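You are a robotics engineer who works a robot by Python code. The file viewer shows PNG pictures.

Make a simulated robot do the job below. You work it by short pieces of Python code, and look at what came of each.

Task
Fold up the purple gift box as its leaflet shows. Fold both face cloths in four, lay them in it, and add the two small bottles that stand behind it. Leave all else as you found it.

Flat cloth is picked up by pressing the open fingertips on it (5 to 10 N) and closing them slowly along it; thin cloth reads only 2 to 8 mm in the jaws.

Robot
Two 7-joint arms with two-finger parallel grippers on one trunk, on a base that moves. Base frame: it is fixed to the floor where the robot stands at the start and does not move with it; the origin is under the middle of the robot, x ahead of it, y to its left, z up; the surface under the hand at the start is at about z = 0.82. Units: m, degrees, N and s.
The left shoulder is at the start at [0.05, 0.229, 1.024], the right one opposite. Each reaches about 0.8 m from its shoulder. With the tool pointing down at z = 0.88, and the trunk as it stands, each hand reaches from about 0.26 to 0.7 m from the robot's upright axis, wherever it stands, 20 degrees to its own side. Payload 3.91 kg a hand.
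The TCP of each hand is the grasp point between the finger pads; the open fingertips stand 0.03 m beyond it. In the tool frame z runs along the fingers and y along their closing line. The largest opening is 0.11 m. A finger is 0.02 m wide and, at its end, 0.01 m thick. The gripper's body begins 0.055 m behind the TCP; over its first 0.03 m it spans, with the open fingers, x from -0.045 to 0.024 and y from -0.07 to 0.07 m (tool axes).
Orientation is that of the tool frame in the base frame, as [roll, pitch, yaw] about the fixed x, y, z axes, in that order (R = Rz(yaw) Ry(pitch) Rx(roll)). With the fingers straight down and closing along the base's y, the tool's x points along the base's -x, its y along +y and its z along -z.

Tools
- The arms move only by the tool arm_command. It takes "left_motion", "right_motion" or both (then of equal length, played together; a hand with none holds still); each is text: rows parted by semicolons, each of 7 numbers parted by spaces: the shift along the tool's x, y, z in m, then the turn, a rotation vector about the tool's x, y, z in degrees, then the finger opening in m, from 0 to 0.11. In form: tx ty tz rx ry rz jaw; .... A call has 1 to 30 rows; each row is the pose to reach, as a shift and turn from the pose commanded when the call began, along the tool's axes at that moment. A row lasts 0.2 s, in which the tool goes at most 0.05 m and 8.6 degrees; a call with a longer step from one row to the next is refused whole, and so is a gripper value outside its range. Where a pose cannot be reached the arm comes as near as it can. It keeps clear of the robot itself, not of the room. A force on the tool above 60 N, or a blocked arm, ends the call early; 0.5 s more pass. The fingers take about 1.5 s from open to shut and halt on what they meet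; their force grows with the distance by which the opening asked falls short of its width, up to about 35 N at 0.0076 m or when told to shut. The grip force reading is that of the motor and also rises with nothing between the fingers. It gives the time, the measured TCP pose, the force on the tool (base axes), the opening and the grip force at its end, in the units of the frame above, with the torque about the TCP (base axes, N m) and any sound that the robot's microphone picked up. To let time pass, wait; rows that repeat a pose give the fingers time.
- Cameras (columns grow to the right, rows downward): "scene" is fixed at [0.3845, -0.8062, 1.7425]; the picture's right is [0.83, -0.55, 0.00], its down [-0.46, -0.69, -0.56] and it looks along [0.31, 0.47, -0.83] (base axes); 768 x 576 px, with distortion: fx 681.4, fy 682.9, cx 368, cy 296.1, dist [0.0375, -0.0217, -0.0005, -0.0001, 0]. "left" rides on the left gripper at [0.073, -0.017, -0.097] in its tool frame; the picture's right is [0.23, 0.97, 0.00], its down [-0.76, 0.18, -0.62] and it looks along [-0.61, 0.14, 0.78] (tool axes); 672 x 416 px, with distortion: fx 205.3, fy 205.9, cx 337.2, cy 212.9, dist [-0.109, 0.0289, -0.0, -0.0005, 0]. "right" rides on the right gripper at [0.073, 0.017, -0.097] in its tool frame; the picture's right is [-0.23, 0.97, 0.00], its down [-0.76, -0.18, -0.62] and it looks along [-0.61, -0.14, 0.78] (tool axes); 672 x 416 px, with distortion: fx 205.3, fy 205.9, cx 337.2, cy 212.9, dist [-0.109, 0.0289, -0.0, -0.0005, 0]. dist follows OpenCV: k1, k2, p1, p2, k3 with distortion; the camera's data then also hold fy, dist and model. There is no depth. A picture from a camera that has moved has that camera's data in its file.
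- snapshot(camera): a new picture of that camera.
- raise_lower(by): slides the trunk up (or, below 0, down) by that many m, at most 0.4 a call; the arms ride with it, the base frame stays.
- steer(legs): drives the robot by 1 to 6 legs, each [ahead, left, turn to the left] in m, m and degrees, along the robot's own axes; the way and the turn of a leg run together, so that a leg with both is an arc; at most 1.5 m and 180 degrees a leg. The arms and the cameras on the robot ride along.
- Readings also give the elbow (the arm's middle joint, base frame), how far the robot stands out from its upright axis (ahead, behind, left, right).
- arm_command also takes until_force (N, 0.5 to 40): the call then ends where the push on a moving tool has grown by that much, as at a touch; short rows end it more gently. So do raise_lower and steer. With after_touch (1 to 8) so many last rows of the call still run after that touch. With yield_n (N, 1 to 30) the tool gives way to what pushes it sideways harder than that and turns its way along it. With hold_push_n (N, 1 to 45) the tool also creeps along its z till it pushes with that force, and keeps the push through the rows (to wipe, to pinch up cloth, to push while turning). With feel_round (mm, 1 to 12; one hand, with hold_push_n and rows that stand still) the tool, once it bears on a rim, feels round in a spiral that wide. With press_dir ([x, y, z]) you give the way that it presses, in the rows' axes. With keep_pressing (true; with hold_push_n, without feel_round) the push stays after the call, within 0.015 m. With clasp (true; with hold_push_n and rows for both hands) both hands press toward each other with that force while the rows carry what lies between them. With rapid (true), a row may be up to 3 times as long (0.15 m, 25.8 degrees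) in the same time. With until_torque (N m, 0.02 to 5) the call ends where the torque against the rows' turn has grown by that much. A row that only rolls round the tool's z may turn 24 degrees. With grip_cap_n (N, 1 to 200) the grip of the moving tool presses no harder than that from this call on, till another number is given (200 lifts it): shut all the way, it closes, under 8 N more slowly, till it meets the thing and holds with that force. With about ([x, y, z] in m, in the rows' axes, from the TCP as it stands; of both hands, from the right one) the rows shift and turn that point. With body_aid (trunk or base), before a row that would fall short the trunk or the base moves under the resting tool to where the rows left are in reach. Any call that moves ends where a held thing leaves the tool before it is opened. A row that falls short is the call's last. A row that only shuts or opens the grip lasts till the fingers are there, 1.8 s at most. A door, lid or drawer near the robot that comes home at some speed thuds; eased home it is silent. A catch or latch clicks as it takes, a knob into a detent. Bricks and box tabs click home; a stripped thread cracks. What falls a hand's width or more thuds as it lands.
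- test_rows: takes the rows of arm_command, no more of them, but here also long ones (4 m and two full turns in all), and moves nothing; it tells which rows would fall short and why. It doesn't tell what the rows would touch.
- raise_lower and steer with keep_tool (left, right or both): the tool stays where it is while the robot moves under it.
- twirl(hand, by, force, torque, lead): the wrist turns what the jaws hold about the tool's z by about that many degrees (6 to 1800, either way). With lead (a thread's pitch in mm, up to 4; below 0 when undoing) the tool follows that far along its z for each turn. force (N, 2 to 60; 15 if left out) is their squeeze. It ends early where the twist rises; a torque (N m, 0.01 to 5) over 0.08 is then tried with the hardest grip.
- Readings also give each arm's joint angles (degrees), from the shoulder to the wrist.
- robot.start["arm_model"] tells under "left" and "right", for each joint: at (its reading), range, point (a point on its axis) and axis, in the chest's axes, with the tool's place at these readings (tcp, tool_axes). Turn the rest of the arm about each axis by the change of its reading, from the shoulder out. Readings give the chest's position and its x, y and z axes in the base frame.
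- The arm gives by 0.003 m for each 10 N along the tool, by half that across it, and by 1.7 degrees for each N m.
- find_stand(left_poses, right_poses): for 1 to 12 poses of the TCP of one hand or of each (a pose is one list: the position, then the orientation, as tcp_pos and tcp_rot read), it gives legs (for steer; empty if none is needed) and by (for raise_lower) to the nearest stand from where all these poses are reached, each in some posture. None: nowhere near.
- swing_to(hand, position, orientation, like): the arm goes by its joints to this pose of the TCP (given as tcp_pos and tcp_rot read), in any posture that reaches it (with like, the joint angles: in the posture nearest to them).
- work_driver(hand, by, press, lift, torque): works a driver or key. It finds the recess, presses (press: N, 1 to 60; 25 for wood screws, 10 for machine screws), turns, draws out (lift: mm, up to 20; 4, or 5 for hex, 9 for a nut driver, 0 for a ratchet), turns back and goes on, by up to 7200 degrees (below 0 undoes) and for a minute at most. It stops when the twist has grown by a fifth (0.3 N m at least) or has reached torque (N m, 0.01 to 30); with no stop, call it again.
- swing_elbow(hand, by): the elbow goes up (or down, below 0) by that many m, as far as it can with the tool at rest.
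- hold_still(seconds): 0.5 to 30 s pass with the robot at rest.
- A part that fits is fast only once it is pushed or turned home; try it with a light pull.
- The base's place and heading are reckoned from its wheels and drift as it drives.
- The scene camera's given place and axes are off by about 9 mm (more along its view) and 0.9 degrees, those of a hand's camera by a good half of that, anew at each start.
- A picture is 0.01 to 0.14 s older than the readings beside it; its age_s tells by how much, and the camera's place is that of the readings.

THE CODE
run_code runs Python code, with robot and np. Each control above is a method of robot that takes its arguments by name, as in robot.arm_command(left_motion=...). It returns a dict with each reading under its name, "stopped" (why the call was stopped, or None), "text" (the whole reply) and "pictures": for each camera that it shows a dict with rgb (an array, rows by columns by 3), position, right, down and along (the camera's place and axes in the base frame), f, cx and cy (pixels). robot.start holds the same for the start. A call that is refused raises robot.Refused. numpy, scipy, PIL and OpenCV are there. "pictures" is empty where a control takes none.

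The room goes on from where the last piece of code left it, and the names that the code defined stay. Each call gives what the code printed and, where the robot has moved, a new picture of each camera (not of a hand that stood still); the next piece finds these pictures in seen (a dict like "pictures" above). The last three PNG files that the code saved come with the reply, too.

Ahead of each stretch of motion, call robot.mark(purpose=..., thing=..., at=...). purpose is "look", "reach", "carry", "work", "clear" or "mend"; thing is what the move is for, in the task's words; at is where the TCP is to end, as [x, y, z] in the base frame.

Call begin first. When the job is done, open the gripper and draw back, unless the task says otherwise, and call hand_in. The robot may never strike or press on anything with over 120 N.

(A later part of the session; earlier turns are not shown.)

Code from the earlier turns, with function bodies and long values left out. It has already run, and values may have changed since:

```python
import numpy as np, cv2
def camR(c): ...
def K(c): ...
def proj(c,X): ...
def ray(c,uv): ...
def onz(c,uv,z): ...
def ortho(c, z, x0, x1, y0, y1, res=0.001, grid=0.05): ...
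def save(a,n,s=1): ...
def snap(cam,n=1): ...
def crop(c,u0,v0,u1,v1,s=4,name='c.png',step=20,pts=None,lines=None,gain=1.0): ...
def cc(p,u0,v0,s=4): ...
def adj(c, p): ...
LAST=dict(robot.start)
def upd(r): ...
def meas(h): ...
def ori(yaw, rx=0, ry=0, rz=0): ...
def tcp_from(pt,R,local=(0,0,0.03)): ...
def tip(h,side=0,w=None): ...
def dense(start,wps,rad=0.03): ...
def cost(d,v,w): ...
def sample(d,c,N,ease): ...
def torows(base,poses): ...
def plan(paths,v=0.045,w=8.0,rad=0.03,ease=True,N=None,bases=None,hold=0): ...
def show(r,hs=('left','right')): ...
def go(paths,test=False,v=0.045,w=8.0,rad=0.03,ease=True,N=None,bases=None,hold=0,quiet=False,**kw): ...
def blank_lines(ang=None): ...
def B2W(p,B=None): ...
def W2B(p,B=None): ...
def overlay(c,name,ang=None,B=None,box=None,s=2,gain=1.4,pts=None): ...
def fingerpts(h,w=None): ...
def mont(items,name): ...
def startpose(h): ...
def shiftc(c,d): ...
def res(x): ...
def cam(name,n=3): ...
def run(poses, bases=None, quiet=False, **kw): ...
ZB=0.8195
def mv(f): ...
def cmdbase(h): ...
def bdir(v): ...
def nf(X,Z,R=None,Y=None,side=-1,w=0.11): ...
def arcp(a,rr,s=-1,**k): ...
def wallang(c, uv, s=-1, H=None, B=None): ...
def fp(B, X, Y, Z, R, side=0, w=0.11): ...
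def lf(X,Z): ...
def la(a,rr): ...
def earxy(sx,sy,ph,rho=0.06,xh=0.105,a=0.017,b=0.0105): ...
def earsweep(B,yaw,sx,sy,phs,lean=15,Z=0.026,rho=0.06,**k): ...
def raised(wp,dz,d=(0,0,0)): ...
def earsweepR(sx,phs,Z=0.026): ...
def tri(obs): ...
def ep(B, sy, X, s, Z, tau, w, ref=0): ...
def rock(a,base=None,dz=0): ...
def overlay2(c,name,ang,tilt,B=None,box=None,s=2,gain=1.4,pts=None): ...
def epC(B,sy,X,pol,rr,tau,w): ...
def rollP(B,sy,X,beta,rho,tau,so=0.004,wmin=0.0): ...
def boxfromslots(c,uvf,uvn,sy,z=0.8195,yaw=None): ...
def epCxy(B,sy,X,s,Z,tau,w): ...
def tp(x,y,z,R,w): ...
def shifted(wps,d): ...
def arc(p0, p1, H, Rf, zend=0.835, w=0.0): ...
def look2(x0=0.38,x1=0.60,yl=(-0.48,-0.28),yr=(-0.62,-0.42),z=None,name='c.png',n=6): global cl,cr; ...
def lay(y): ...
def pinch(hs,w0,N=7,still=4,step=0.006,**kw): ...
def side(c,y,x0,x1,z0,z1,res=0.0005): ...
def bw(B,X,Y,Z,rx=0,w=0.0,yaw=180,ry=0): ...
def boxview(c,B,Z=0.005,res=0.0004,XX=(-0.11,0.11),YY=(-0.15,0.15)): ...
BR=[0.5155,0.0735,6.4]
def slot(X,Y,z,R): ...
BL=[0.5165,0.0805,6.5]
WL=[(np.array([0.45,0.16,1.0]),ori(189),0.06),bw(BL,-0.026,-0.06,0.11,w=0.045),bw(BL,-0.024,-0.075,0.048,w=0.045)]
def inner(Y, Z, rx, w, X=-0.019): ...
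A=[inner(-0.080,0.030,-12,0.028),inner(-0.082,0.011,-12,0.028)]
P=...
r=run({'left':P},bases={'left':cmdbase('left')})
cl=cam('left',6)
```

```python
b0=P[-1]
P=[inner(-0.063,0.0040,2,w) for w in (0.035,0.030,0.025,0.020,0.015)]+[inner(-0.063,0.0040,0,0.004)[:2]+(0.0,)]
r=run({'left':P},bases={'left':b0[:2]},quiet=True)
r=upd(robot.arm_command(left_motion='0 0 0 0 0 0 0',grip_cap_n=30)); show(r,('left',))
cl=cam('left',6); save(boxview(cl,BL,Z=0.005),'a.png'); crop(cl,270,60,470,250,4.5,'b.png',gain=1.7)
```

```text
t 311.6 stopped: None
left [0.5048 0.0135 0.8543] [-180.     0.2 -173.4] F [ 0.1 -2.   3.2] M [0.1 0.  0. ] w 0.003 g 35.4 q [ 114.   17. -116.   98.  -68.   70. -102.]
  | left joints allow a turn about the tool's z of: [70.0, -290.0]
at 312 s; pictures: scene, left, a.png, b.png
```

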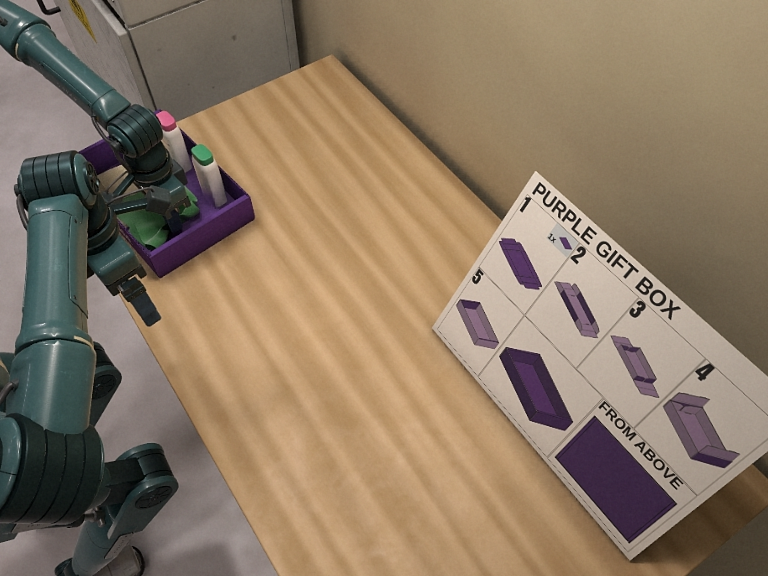

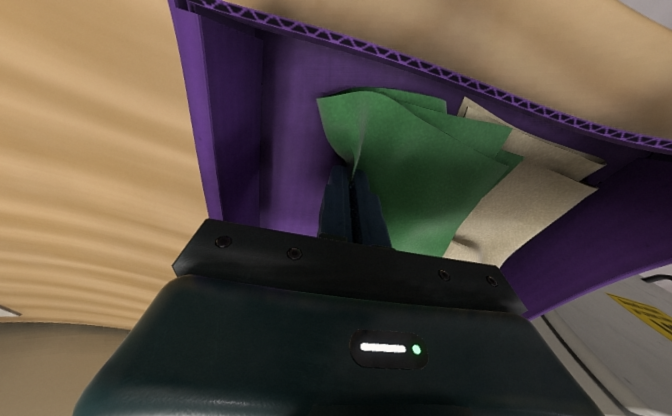

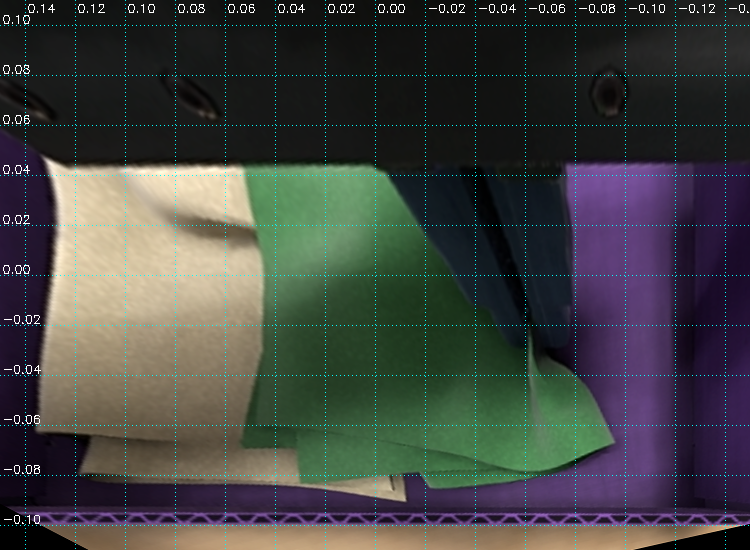

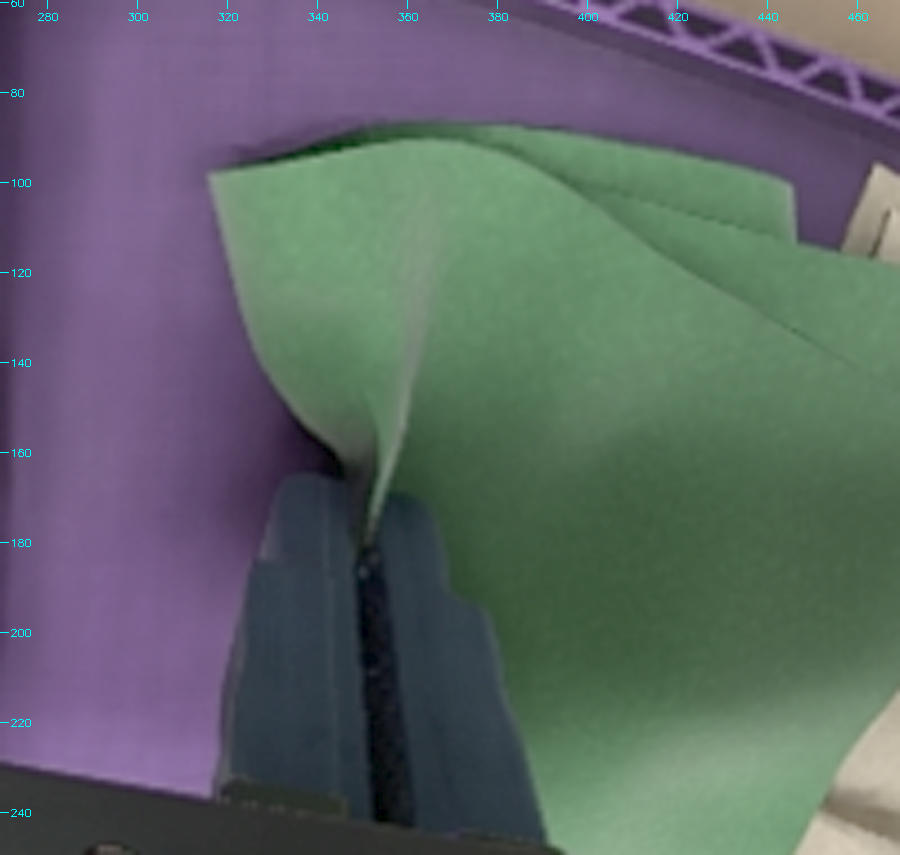

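```python
WL=[bw(BL,-0.021,-0.055,0.05),bw(BL,-0.024,-0.035,0.135),bw(BL,-0.024,0.02,0.160),bw(BL,-0.024,0.070,0.158)]
r=go({'left':WL},bases={'left':cmdbase('left')},v=0.022,rad=0.03)
cl=cam('left',6); cs=cam('scene',8); cr=cam('right',6)
crop(cl,240,20,470,250,4,'a.png',gain=1.7); crop(cs,55,85,250,260,5,'b.png',gain=1.4)
```

```text
t 314.6 stopped: None
left [0.4853 0.1475 1.0085] [ 179.8   -0.3 -173.4] F [-0.1 -0.6  0.3] M [ 0.11 -0.01  0.01] w 0.003 g 35.5 q [ 132.   40. -111.  103.  -58.   91. -116.]
  | left joints allow a turn about the tool's z of: [60.0, -300.0]
at 315 s; pictures: scene, left, a.png, b.png
```

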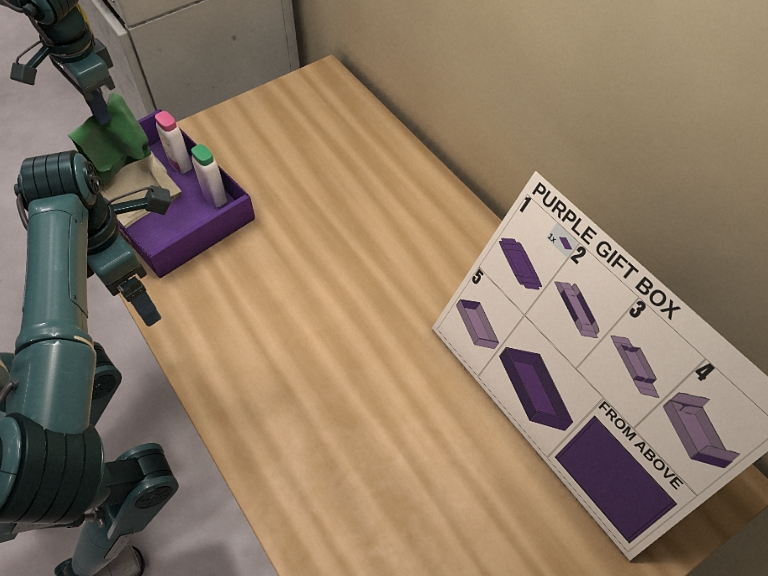

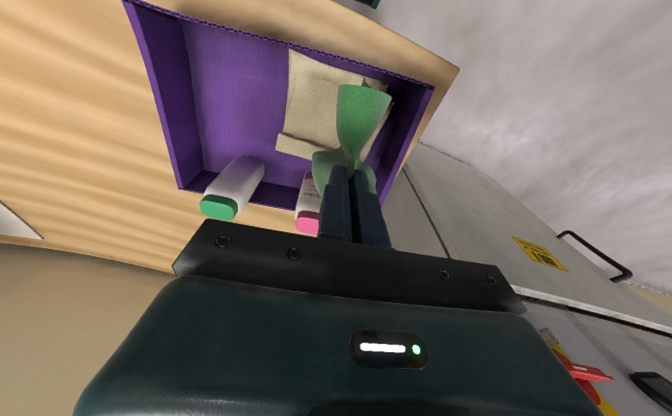

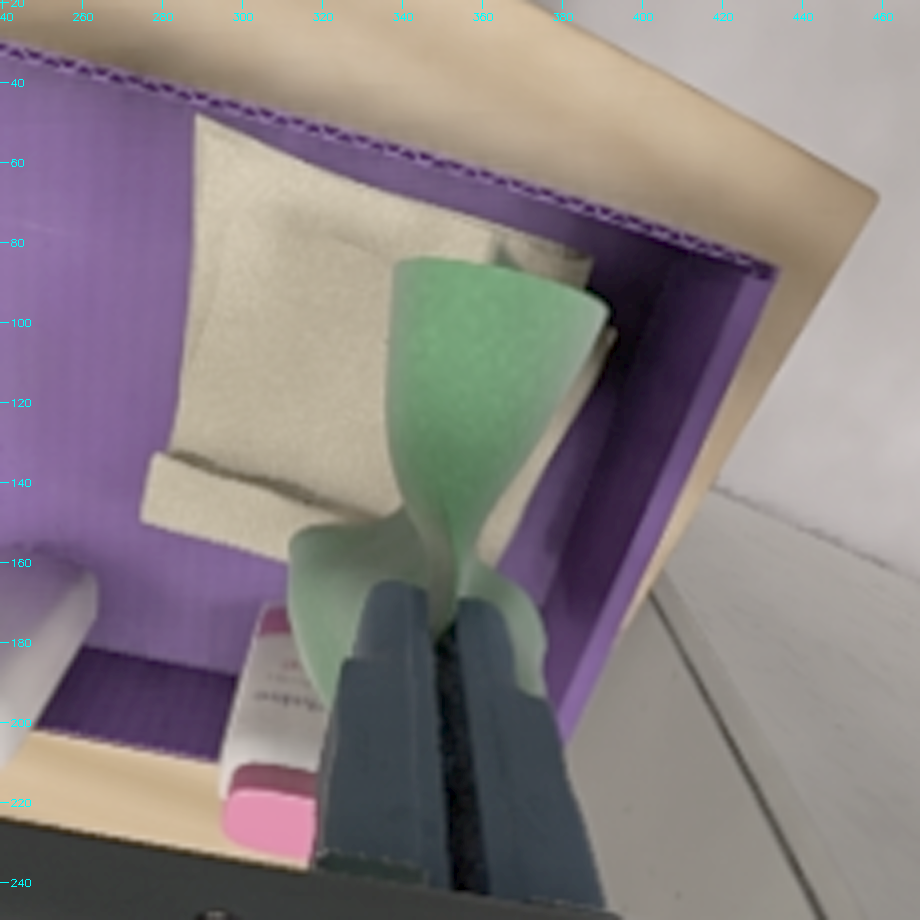

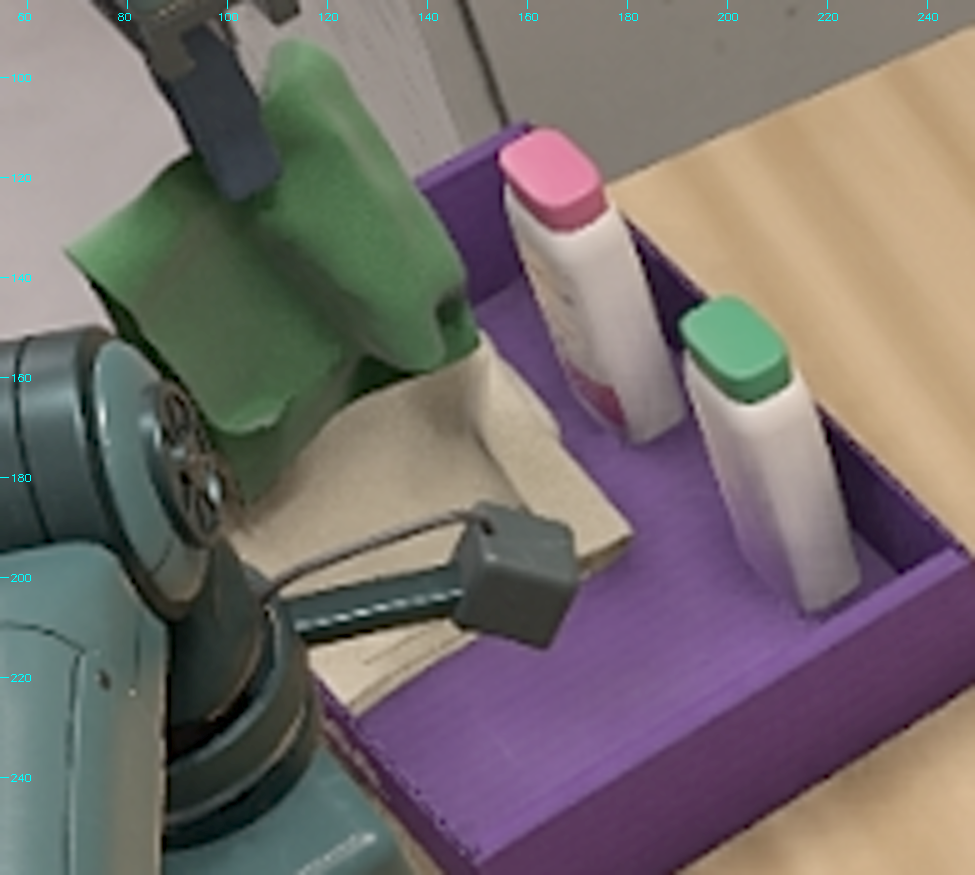

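```python
cs=cam('scene',25)
crop(cs,75,125,160,200,11,'a.png',gain=1.7)
def onY(c,uv,Y,B):
    d=ray(c,uv)[0]; o=np.array(c['position']); ob=W2B(o,B); db=W2B(o+d,B)-ob
    return (ob+db*(Y-ob[1])/db[1]).round(3)
BS=[0.516,0.089,6.5]
for nm,uv in [('L4 corner',(100,170)),('L3 corner',(104,186)),('top near',(68,134)),('far low',(150,153)),('bulge',(140,158))]:
    print(nm,[onY(cs,uv,Y,BS).tolist() for Y in (0.04,0.055,0.07)])
```

```text
L4 corner [[-0.066, 0.04, 0.089], [-0.063, 0.055, 0.075], [-0.061, 0.07, 0.061]]
L3 corner [[-0.072, 0.04, 0.054], [-0.069, 0.055, 0.04], [-0.066, 0.07, 0.025]]
top near [[-0.086, 0.04, 0.18], [-0.083, 0.055, 0.168], [-0.081, 0.07, 0.156]]
far low [[0.023, 0.04, 0.07], [0.027, 0.055, 0.056], [0.032, 0.07, 0.042]]
bulge [[0.004, 0.04, 0.071], [0.008, 0.055, 0.057], [0.012, 0.07, 0.043]]
at 315 s; pictures: a.png
```

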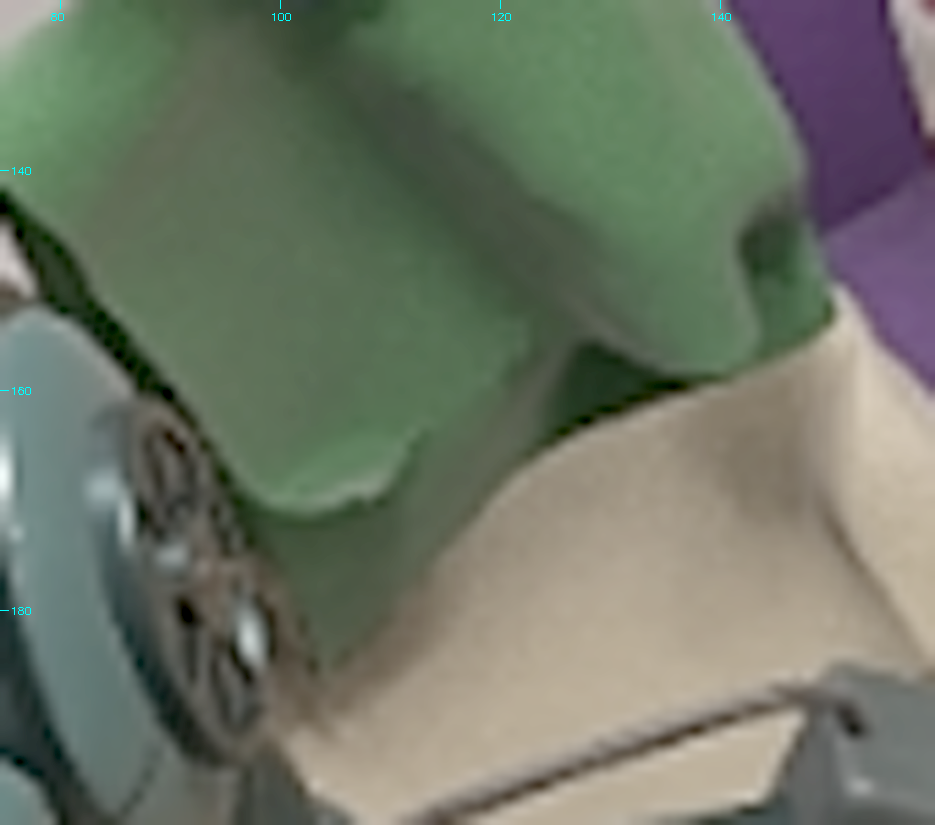

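```python
WL=[bw(BL,-0.030,0.05,0.212,yaw=195),bw(BL,-0.034,0.04,0.215,yaw=270),bw(BL,-0.030,0.055,0.212,yaw=345),bw(BL,-0.026,0.066,0.158,yaw=360)]
WL2=[bw(BL,-0.026,0.050,0.132,1,yaw=0),bw(BL,-0.026,0.022,0.102,4,yaw=0),bw(BL,-0.026,-0.018,0.066,8,yaw=0),bw(BL,-0.026,-0.055,0.038,10,yaw=0),bw(BL,-0.026,-0.083,0.021,9,yaw=0)]
r=go({'left':WL+WL2},test=True)
if 'every row' in r['text']:
    r=go({'left':WL},v=0.03,w=8.3,rad=0.015)
    cl=cam('left',6); cs=cam('scene',12)
    crop(cl,240,20,470,250,4,'a.png',gain=1.7); crop(cs,55,85,250,260,5,'b.png',gain=1.4)
```

```text
29 rows: every row is in reach
t 320.7 stopped: None
left [0.4828 0.1428 1.0071] [180.   -0.4   6.4] F [-0.3 -0.6  0.1] M [ 0.12 -0.03 -0.03] w 0.0029 g 34.2 q [ 142.   35. -125.  104.  -51.   82.   59.]
  | left joints allow a turn about the tool's z of: [240.0, -120.0]
at 322 s; pictures: scene, left, a.png, b.png
```

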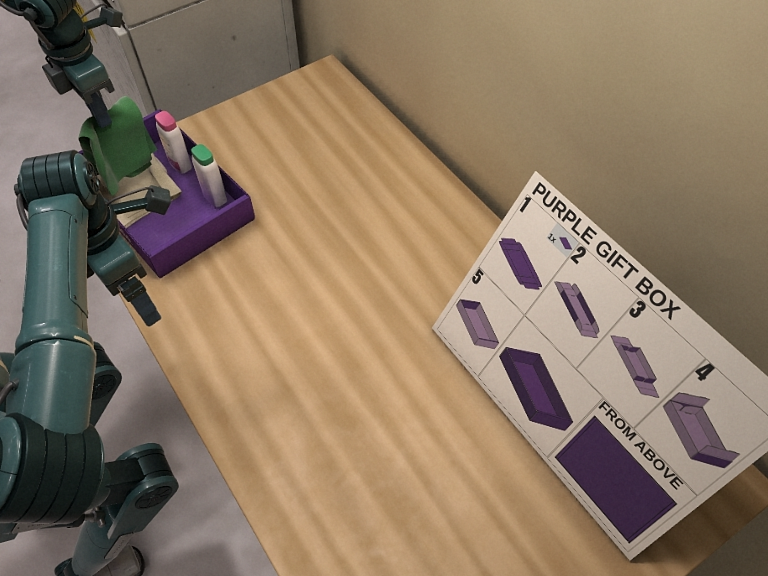

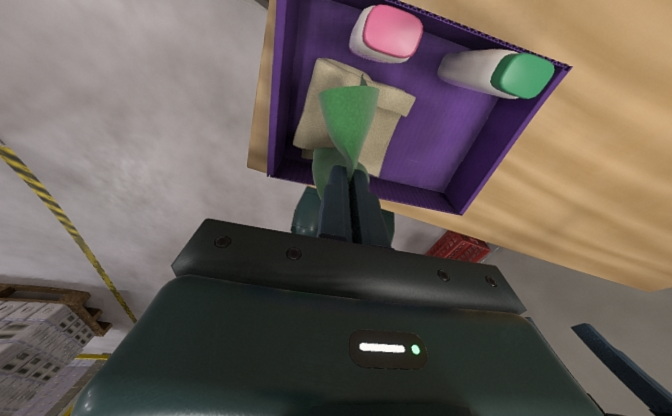

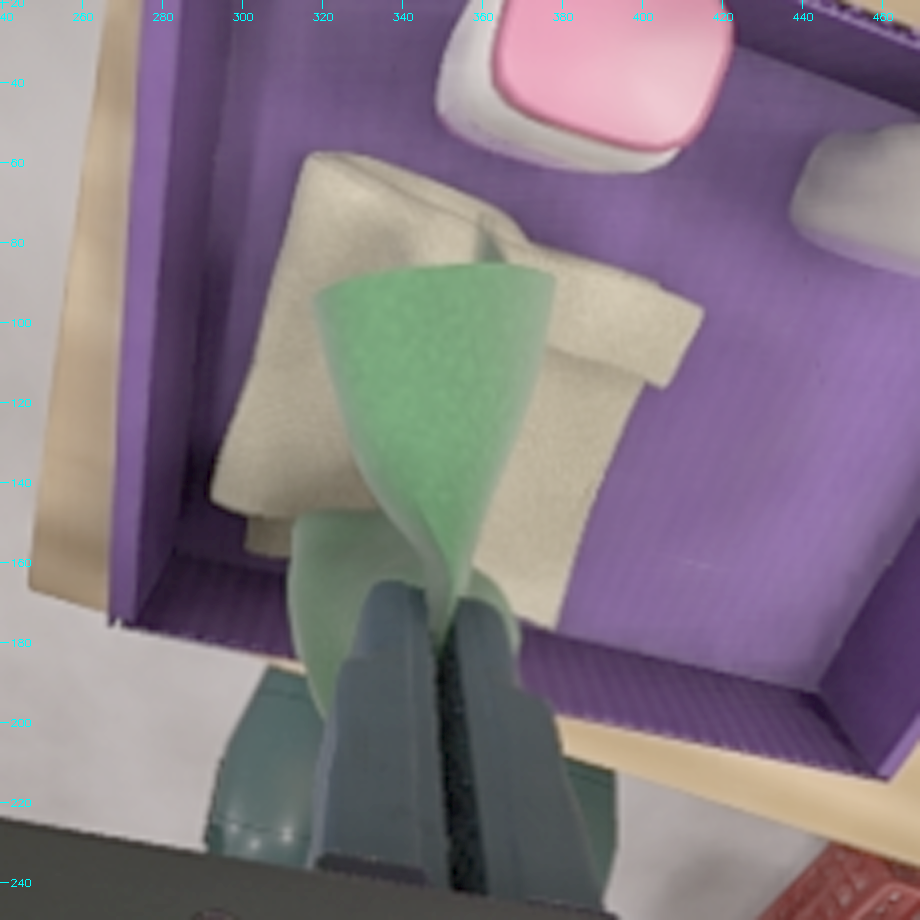

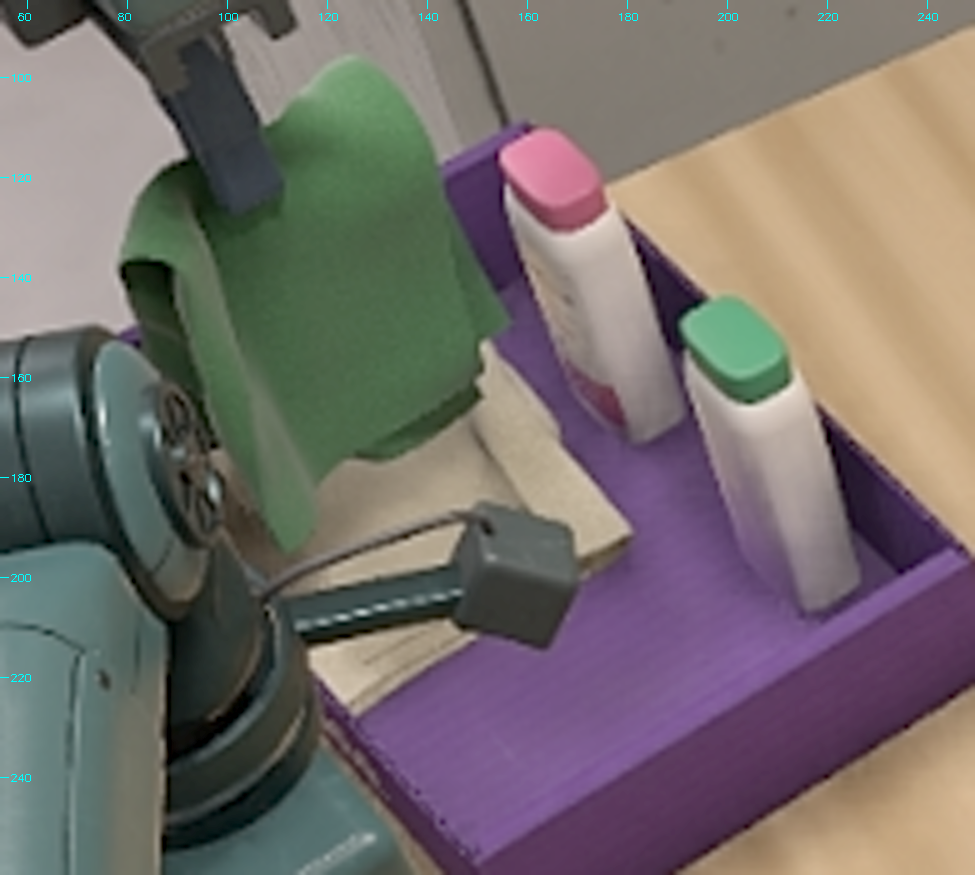

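```python
robot.mark(purpose='carry',thing='green face cloth',at=[float(v) for v in WL2[-1][0]])
r=go({'left':WL2},v=0.026,w=7,ease=False)
cl=cam('left',6); cs=cam('scene',8)
save(boxview(cl,BL,Z=0.01),'a.png'); crop(cs,55,95,275,290,4.5,'b.png',gain=1.3)
```

```text
t 324.1 stopped: None
left [ 0.5003 -0.0095  0.87  ] [-170.8    0.2    6.5] F [-0.4 -0.6  0.5] M [ 0.08 -0.06 -0.04] w 0.0029 g 35.1 q [ 124.    3. -125.   91.  -54.   71.   74.]
  | left joints allow a turn about the tool's z of: [250.0, -110.0]
at 324 s; pictures: scene, left, a.png, b.png
```

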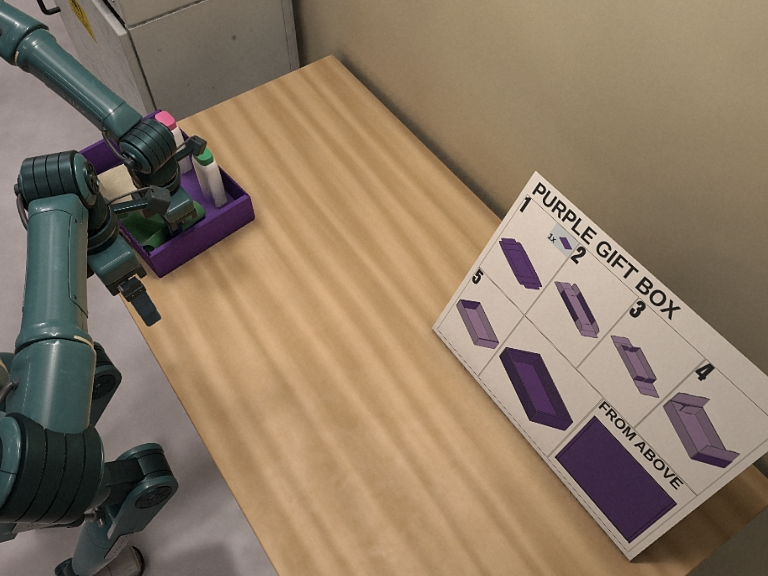

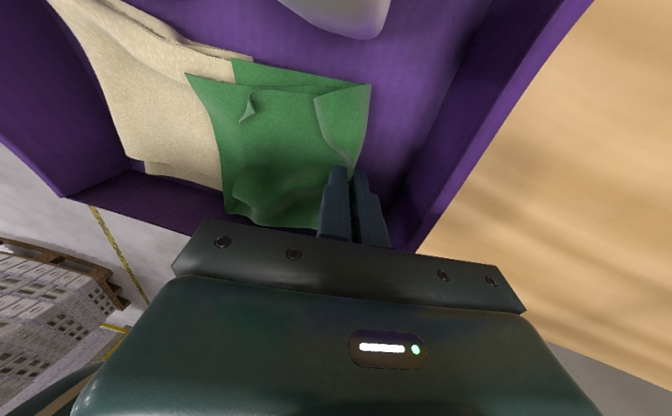

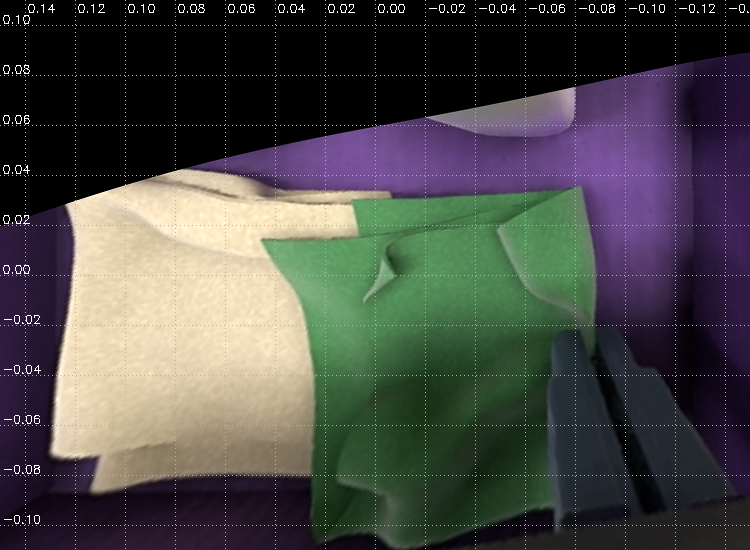

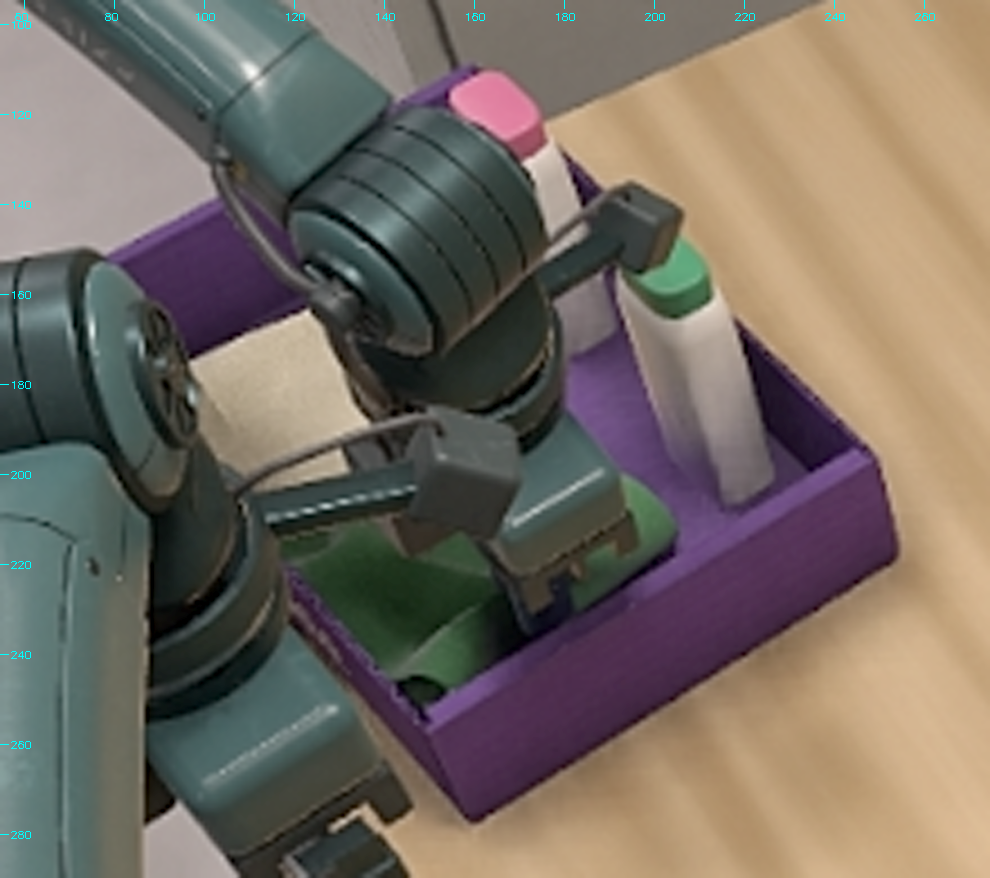

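```python
robot.mark(purpose='clear',thing='green face cloth',at=[0.507,-0.015,0.925])
X=-0.019
P=[bw(BL,-0.022,-0.087,0.019,7,0.0,yaw=0),bw(BL,X,-0.089,0.018,6,0.0,yaw=0),bw(BL,X,-0.089,0.018,5,0.012,yaw=0),bw(BL,X,-0.089,0.020,4,0.022,yaw=0),bw(BL,X,-0.091,0.030,2,0.024,yaw=0),bw(BL,X,-0.093,0.050,0,0.024,yaw=0),bw(BL,X,-0.092,0.078,0,0.024,yaw=0)]
r=run({'left':P},grip_cap_n=200)
cl=cam('left',8); cs=cam('scene',8)
save(boxview(cl,BL,Z=0.012),'a.png'); crop(cl,130,40,400,240,3.7,'b.png',gain=1.7)
```

```text
t 326.0 stopped: None
left [ 0.5077 -0.0132  0.9278] [180.   -0.2   6.4] F [-0.3 -0.5  0.1] M [ 0.08 -0.04  0.01] w 0.0245 g 0.0 q [ 127.   10. -120.   92.  -52.   71.   71.]
  | left joints allow a turn about the tool's z of: [250.0, -120.0]
at 326 s; pictures: scene, left, a.png, b.png
```

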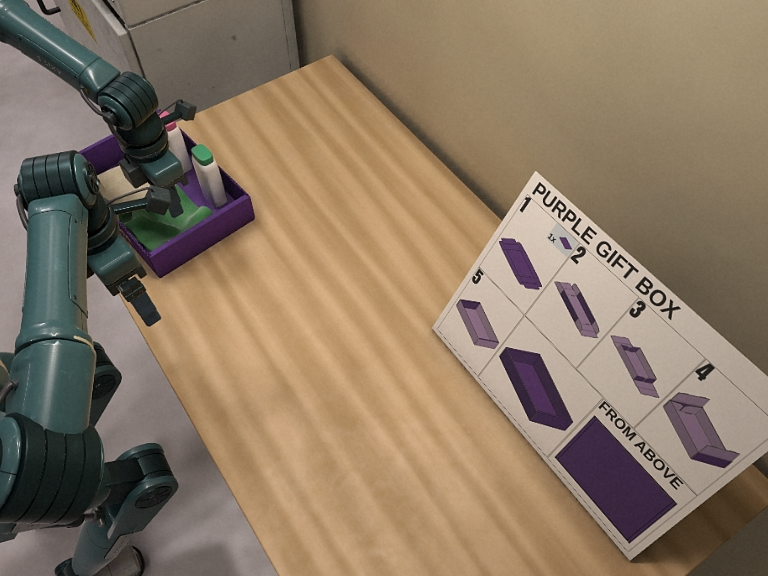

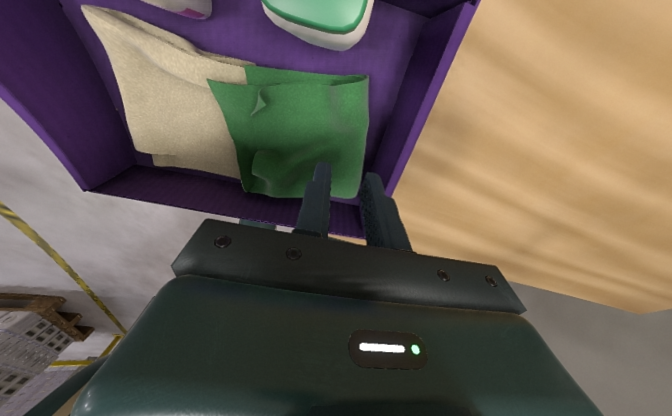

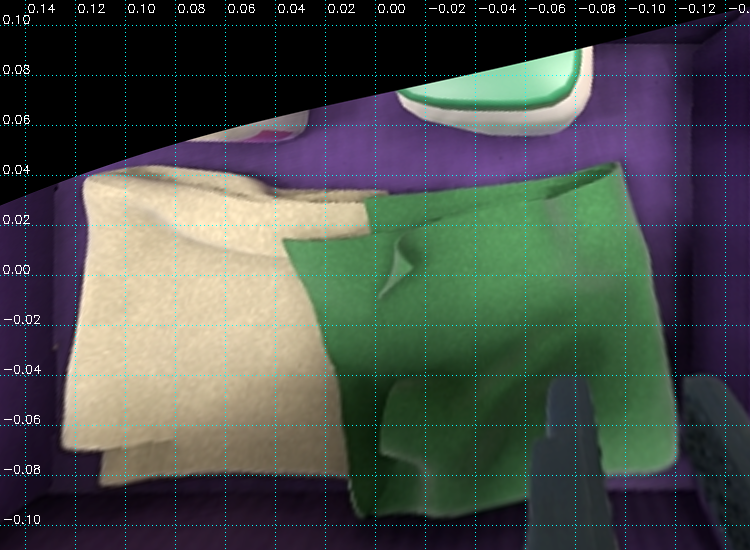

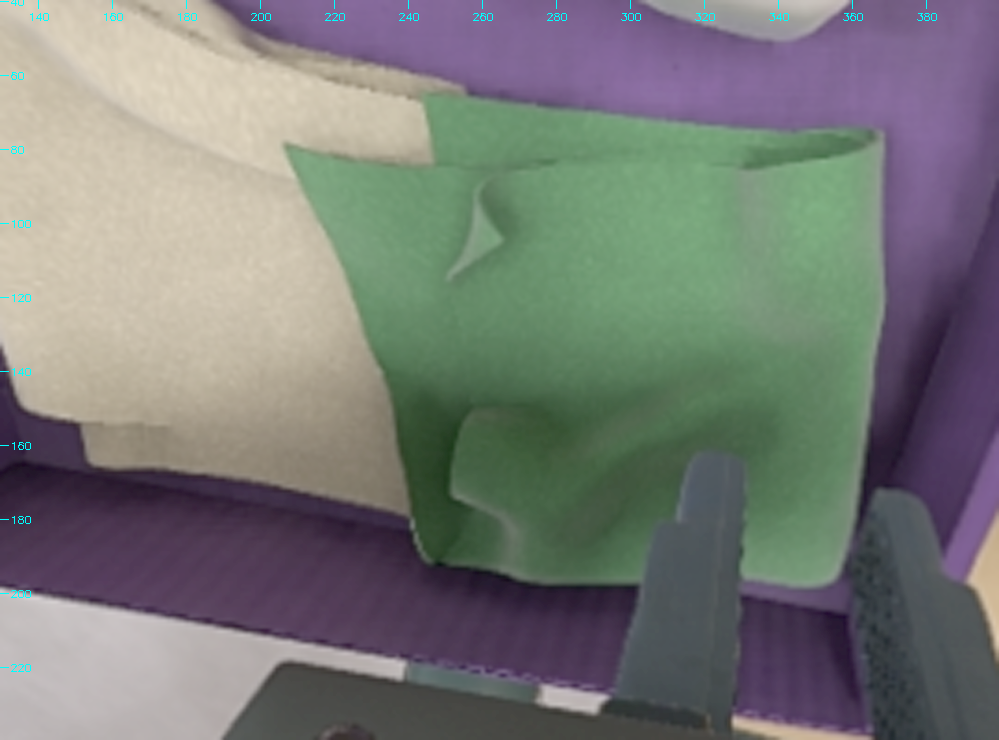

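```python
cr=cam('right',15); cs=cam('scene',15)
crop(cr,20,0,250,170,4.5,'a.png',gain=1.6); crop(cs,100,150,240,270,7,'b.png',gain=1.5)
for nm,uv in [('curl tip',(265,104)),('curl base a',(260,88)),('curl base b',(250,115)),('L3',(207,78)),('L2',(245,65)),('puff',(253,172)),('near-left',(246,191))]:
    print(nm,[W2B(onz(cl,uv,ZB+z)[0],BL).round(3).tolist() for z in (0.012,0.02,0.03)])
```

```text
curl tip [[0.003, -0.014, 0.012], [0.005, -0.017, 0.02], [0.008, -0.02, 0.03]]
curl base a [[0.016, -0.01, 0.012], [0.017, -0.012, 0.02], [0.019, -0.015, 0.03]]
curl base b [[-0.009, -0.001, 0.012], [-0.007, -0.004, 0.02], [-0.004, -0.007, 0.03]]
L3 [[0.015, 0.036, 0.012], [0.016, 0.032, 0.02], [0.018, 0.027, 0.03]]
L2 [[0.031, 0.003, 0.012], [0.032, 0.0, 0.02], [0.033, -0.003, 0.03]]
puff [[-0.069, -0.004, 0.012], [-0.064, -0.006, 0.02], [-0.058, -0.01, 0.03]]
near-left [[-0.096, 0.005, 0.012], [-0.09, 0.002, 0.02], [-0.082, -0.002, 0.03]]
at 326 s; pictures: a.png, b.png
```

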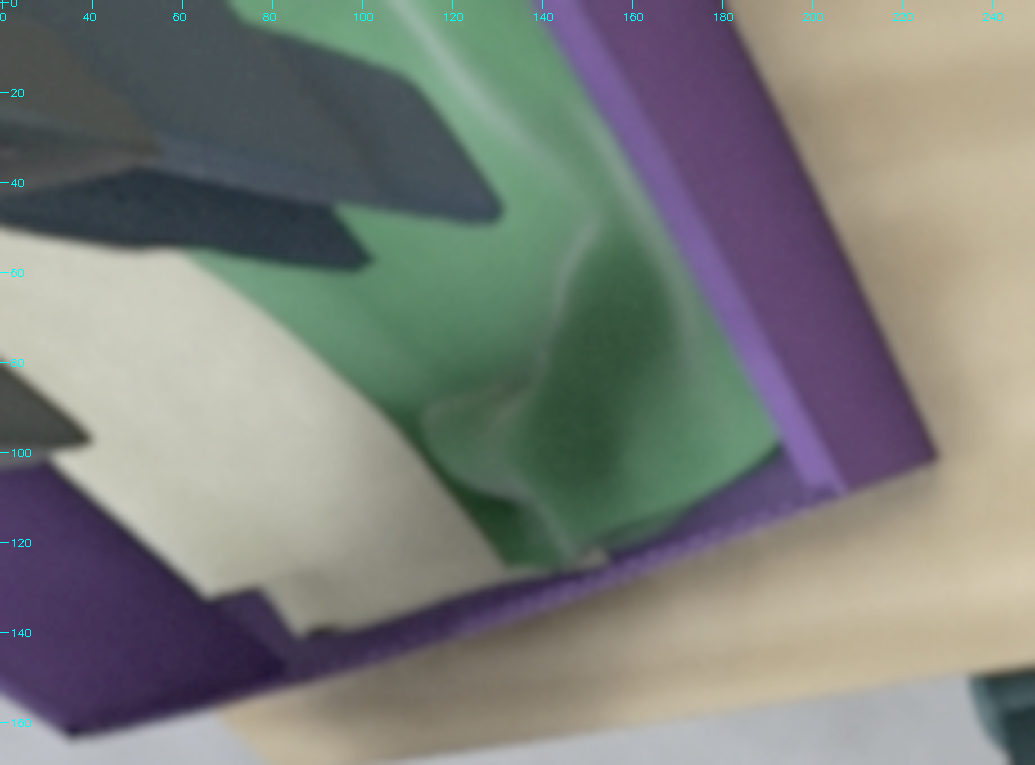

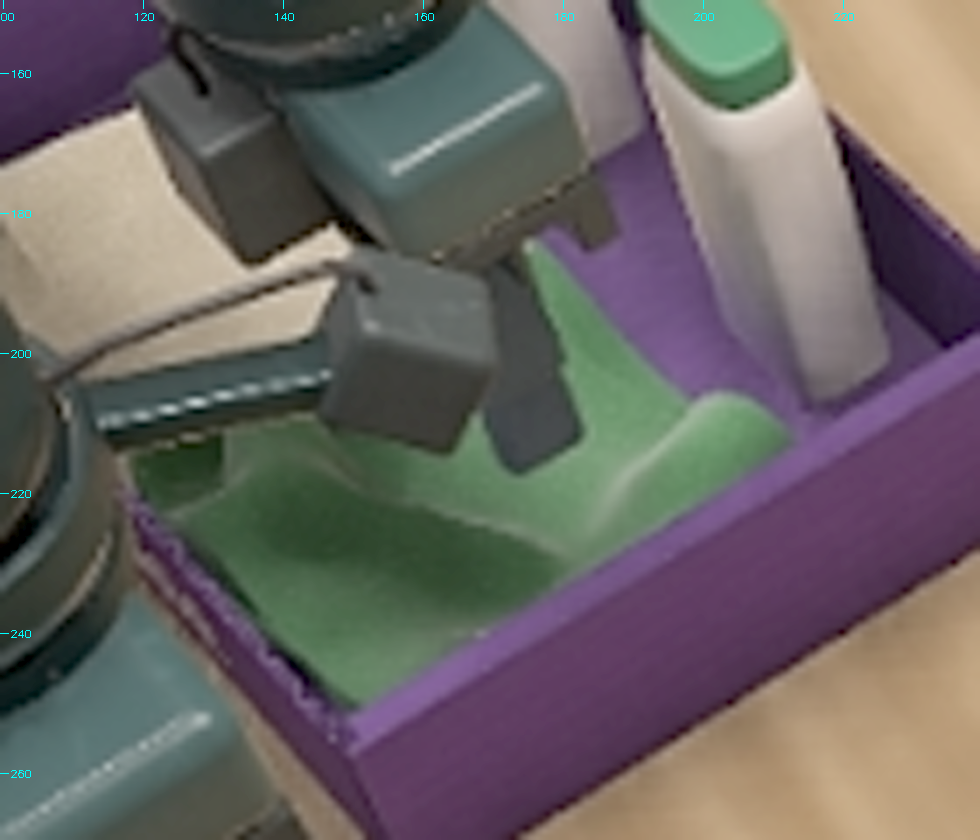

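```python
off=np.array([BL[0]-BR[0],BL[1]-BR[1],0])
cr2=dict(cr); cr2['position']=np.array(cr['position'])+off
for nm,a,b in [('puff corner',(256,150),(114,92)),('puff corner2',(253,172),(119,104)),('puff3',(253,172),(114,92)),('near-left',(246,191),(132,125)),('cream c1',(134,151),(66,133)),('cream c2',(154,165),(86,141))]:
    p,e=tri([(cl,a),(cr2,b)]); print(nm,W2B(p,BL).round(3),np.round(e,1).tolist())
```

```text
puff corner [-0.043 -0.006  0.016] [[-2.3, 1.9], [1.0, -2.0]]
puff corner2 [-0.059 -0.009  0.028] [[-0.1, 0.1], [0.1, -0.0]]
puff3 [-0.05  -0.016  0.035] [[4.3, -3.1], [-2.2, 3.4]]
near-left [-0.085 -0.001  0.026] [[0.6, -0.4], [-0.3, 0.5]]
cream c1 [-0.07   0.126  0.01 ] [[2.8, -1.3], [-2.0, 1.2]]
cream c2 [-0.085  0.111  0.008] [[1.8, -1.0], [-1.2, 0.9]]
at 326 s; pictures: none, as the robot has not moved
```

```python
robot.mark(purpose='work',thing='green face cloth',at=[0.517,0.085,0.862])
def sm(X,Y,Z,w=0.0): return bw(BL,X,Y,Z,0,w,yaw=0,ry=-8)
WL=[sm(-0.004,-0.052,0.048,0.004),sm(0.001,-0.036,0.0175),sm(0.005,0.002,0.0170)]
r=go({'left':WL},v=0.016,rad=0.006,quiet=True)
r=run({'left':[sm(0.005,0.003,z) for z in (0.014,0.012,0.010,0.008)]},bases={'left':WL[-1][:2]},until_force=3)
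print(W2B(tip('left',0),BL).round(4))
robot.mark(purpose='clear',thing='green face cloth',at=[0.39,0.30,1.02])
r=go({'left':[sm(0.0,0.006,0.075,0.012),bw(BL,-0.03,0.04,0.13,0,0.06,yaw=0,ry=-4)]},rad=0.015)
cl=cam('left',8); cs=cam('scene',8)
save(boxview(cl,BL,Z=0.014),'a.png'); crop(cl,270,30,520,230,4,'b.png',gain=1.6)
```

```text
t 330.1 stopped: stopped in row 4 (left hand): the force on the tool changed by as much as was asked; the commanded pose now lies on the row's line, as far along as the tool got
left [0.517  0.0838 0.8601] [179.8  -7.7   6.8] F [-0.1 -0.4  2.3] M [ 0.09 -0.03  0.03] w 0.0 g 27.9 q [ 124.   25. -127.  108.  -72.   61.   76.]
  | left joints allow a turn about the tool's z of: [250.0, -100.0] | stopped in row 4 (left hand): the force on the tool changed by as much as was asked; the commanded pose now lies on the row's line, as far along as the tool got
[0.0049 0.0031 0.0109]
t 331.7 stopped: None
left [0.4792 0.1171 0.9787] [-179.9   -4.2    6.2] F [-0.2 -0.5 -0.1] M [ 0.09 -0.03  0.02] w 0.0597 g 0.2 q [ 137.   35. -120.  109.  -58.   78.   68.]
  | left joints allow a turn about the tool's z of: [250.0, -120.0]
at 332 s; pictures: scene, left, a.png, b.png
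```

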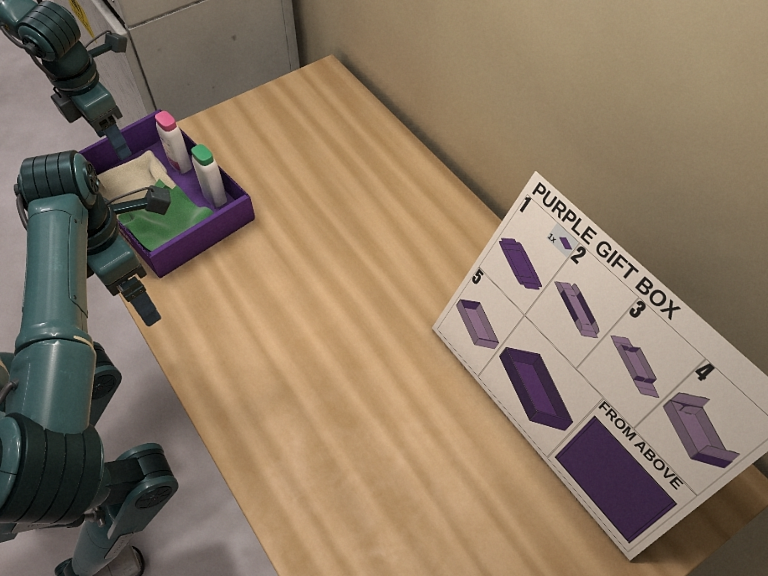

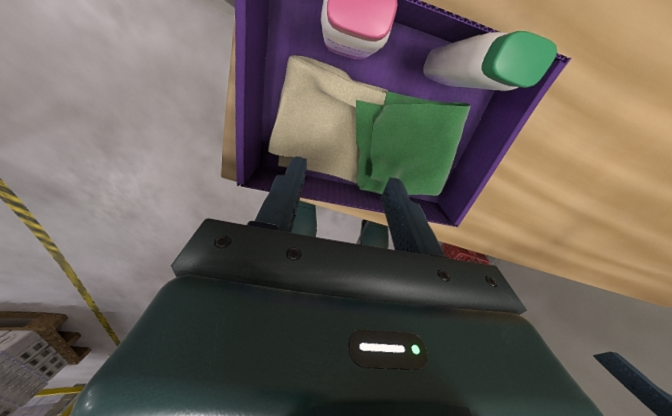

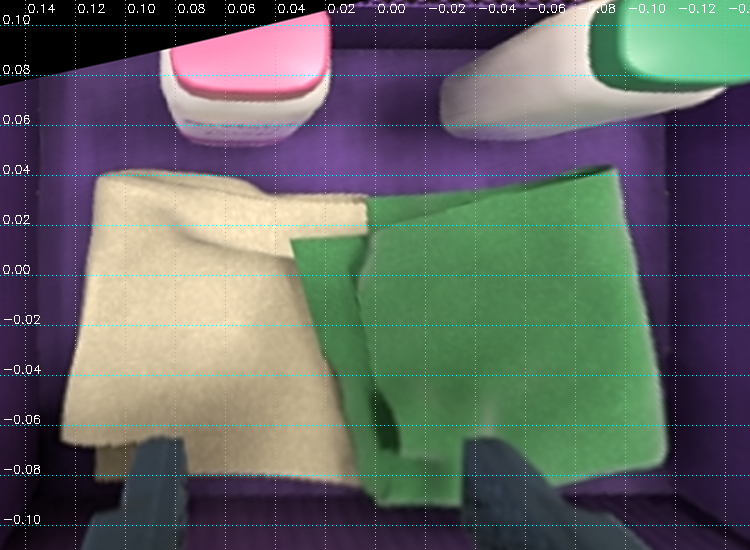

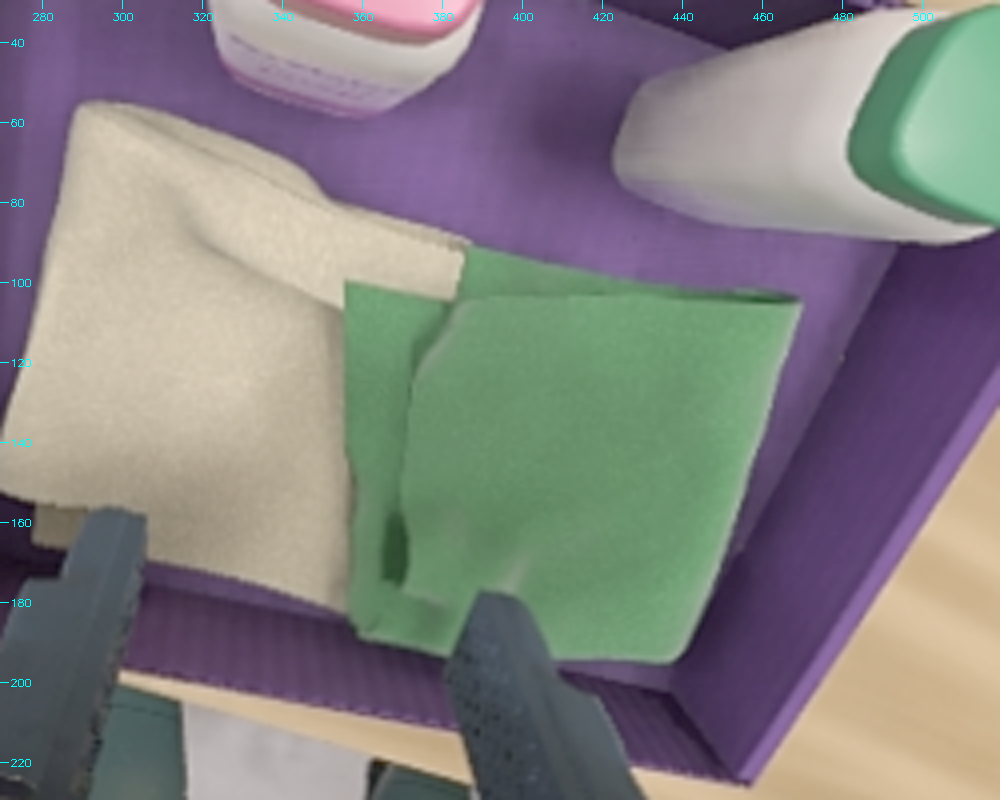

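```python
r=go({'left':[(np.array([0.38,0.31,1.03]),ori(6),0.10)]})
cs=cam('scene',12); crop(cs,55,95,275,290,4.5,'a.png',gain=1.3)
print(LAST['left_width'],LAST['right_width'])
```

```text
t 333.5 stopped: None
left [0.3798 0.3096 1.0305] [179.9  -0.2   6. ] F [ 0.3 -0.8  0.1] M [0.13 0.04 0.  ] w 0.1003 g 0.1 q [ 154.   74. -120.  119.  -60.  110.   52.]
  | left joints allow a turn about the tool's z of: [220.0, -120.0]
0.1003 0.0988
at 333 s; pictures: scene, left, a.png
```

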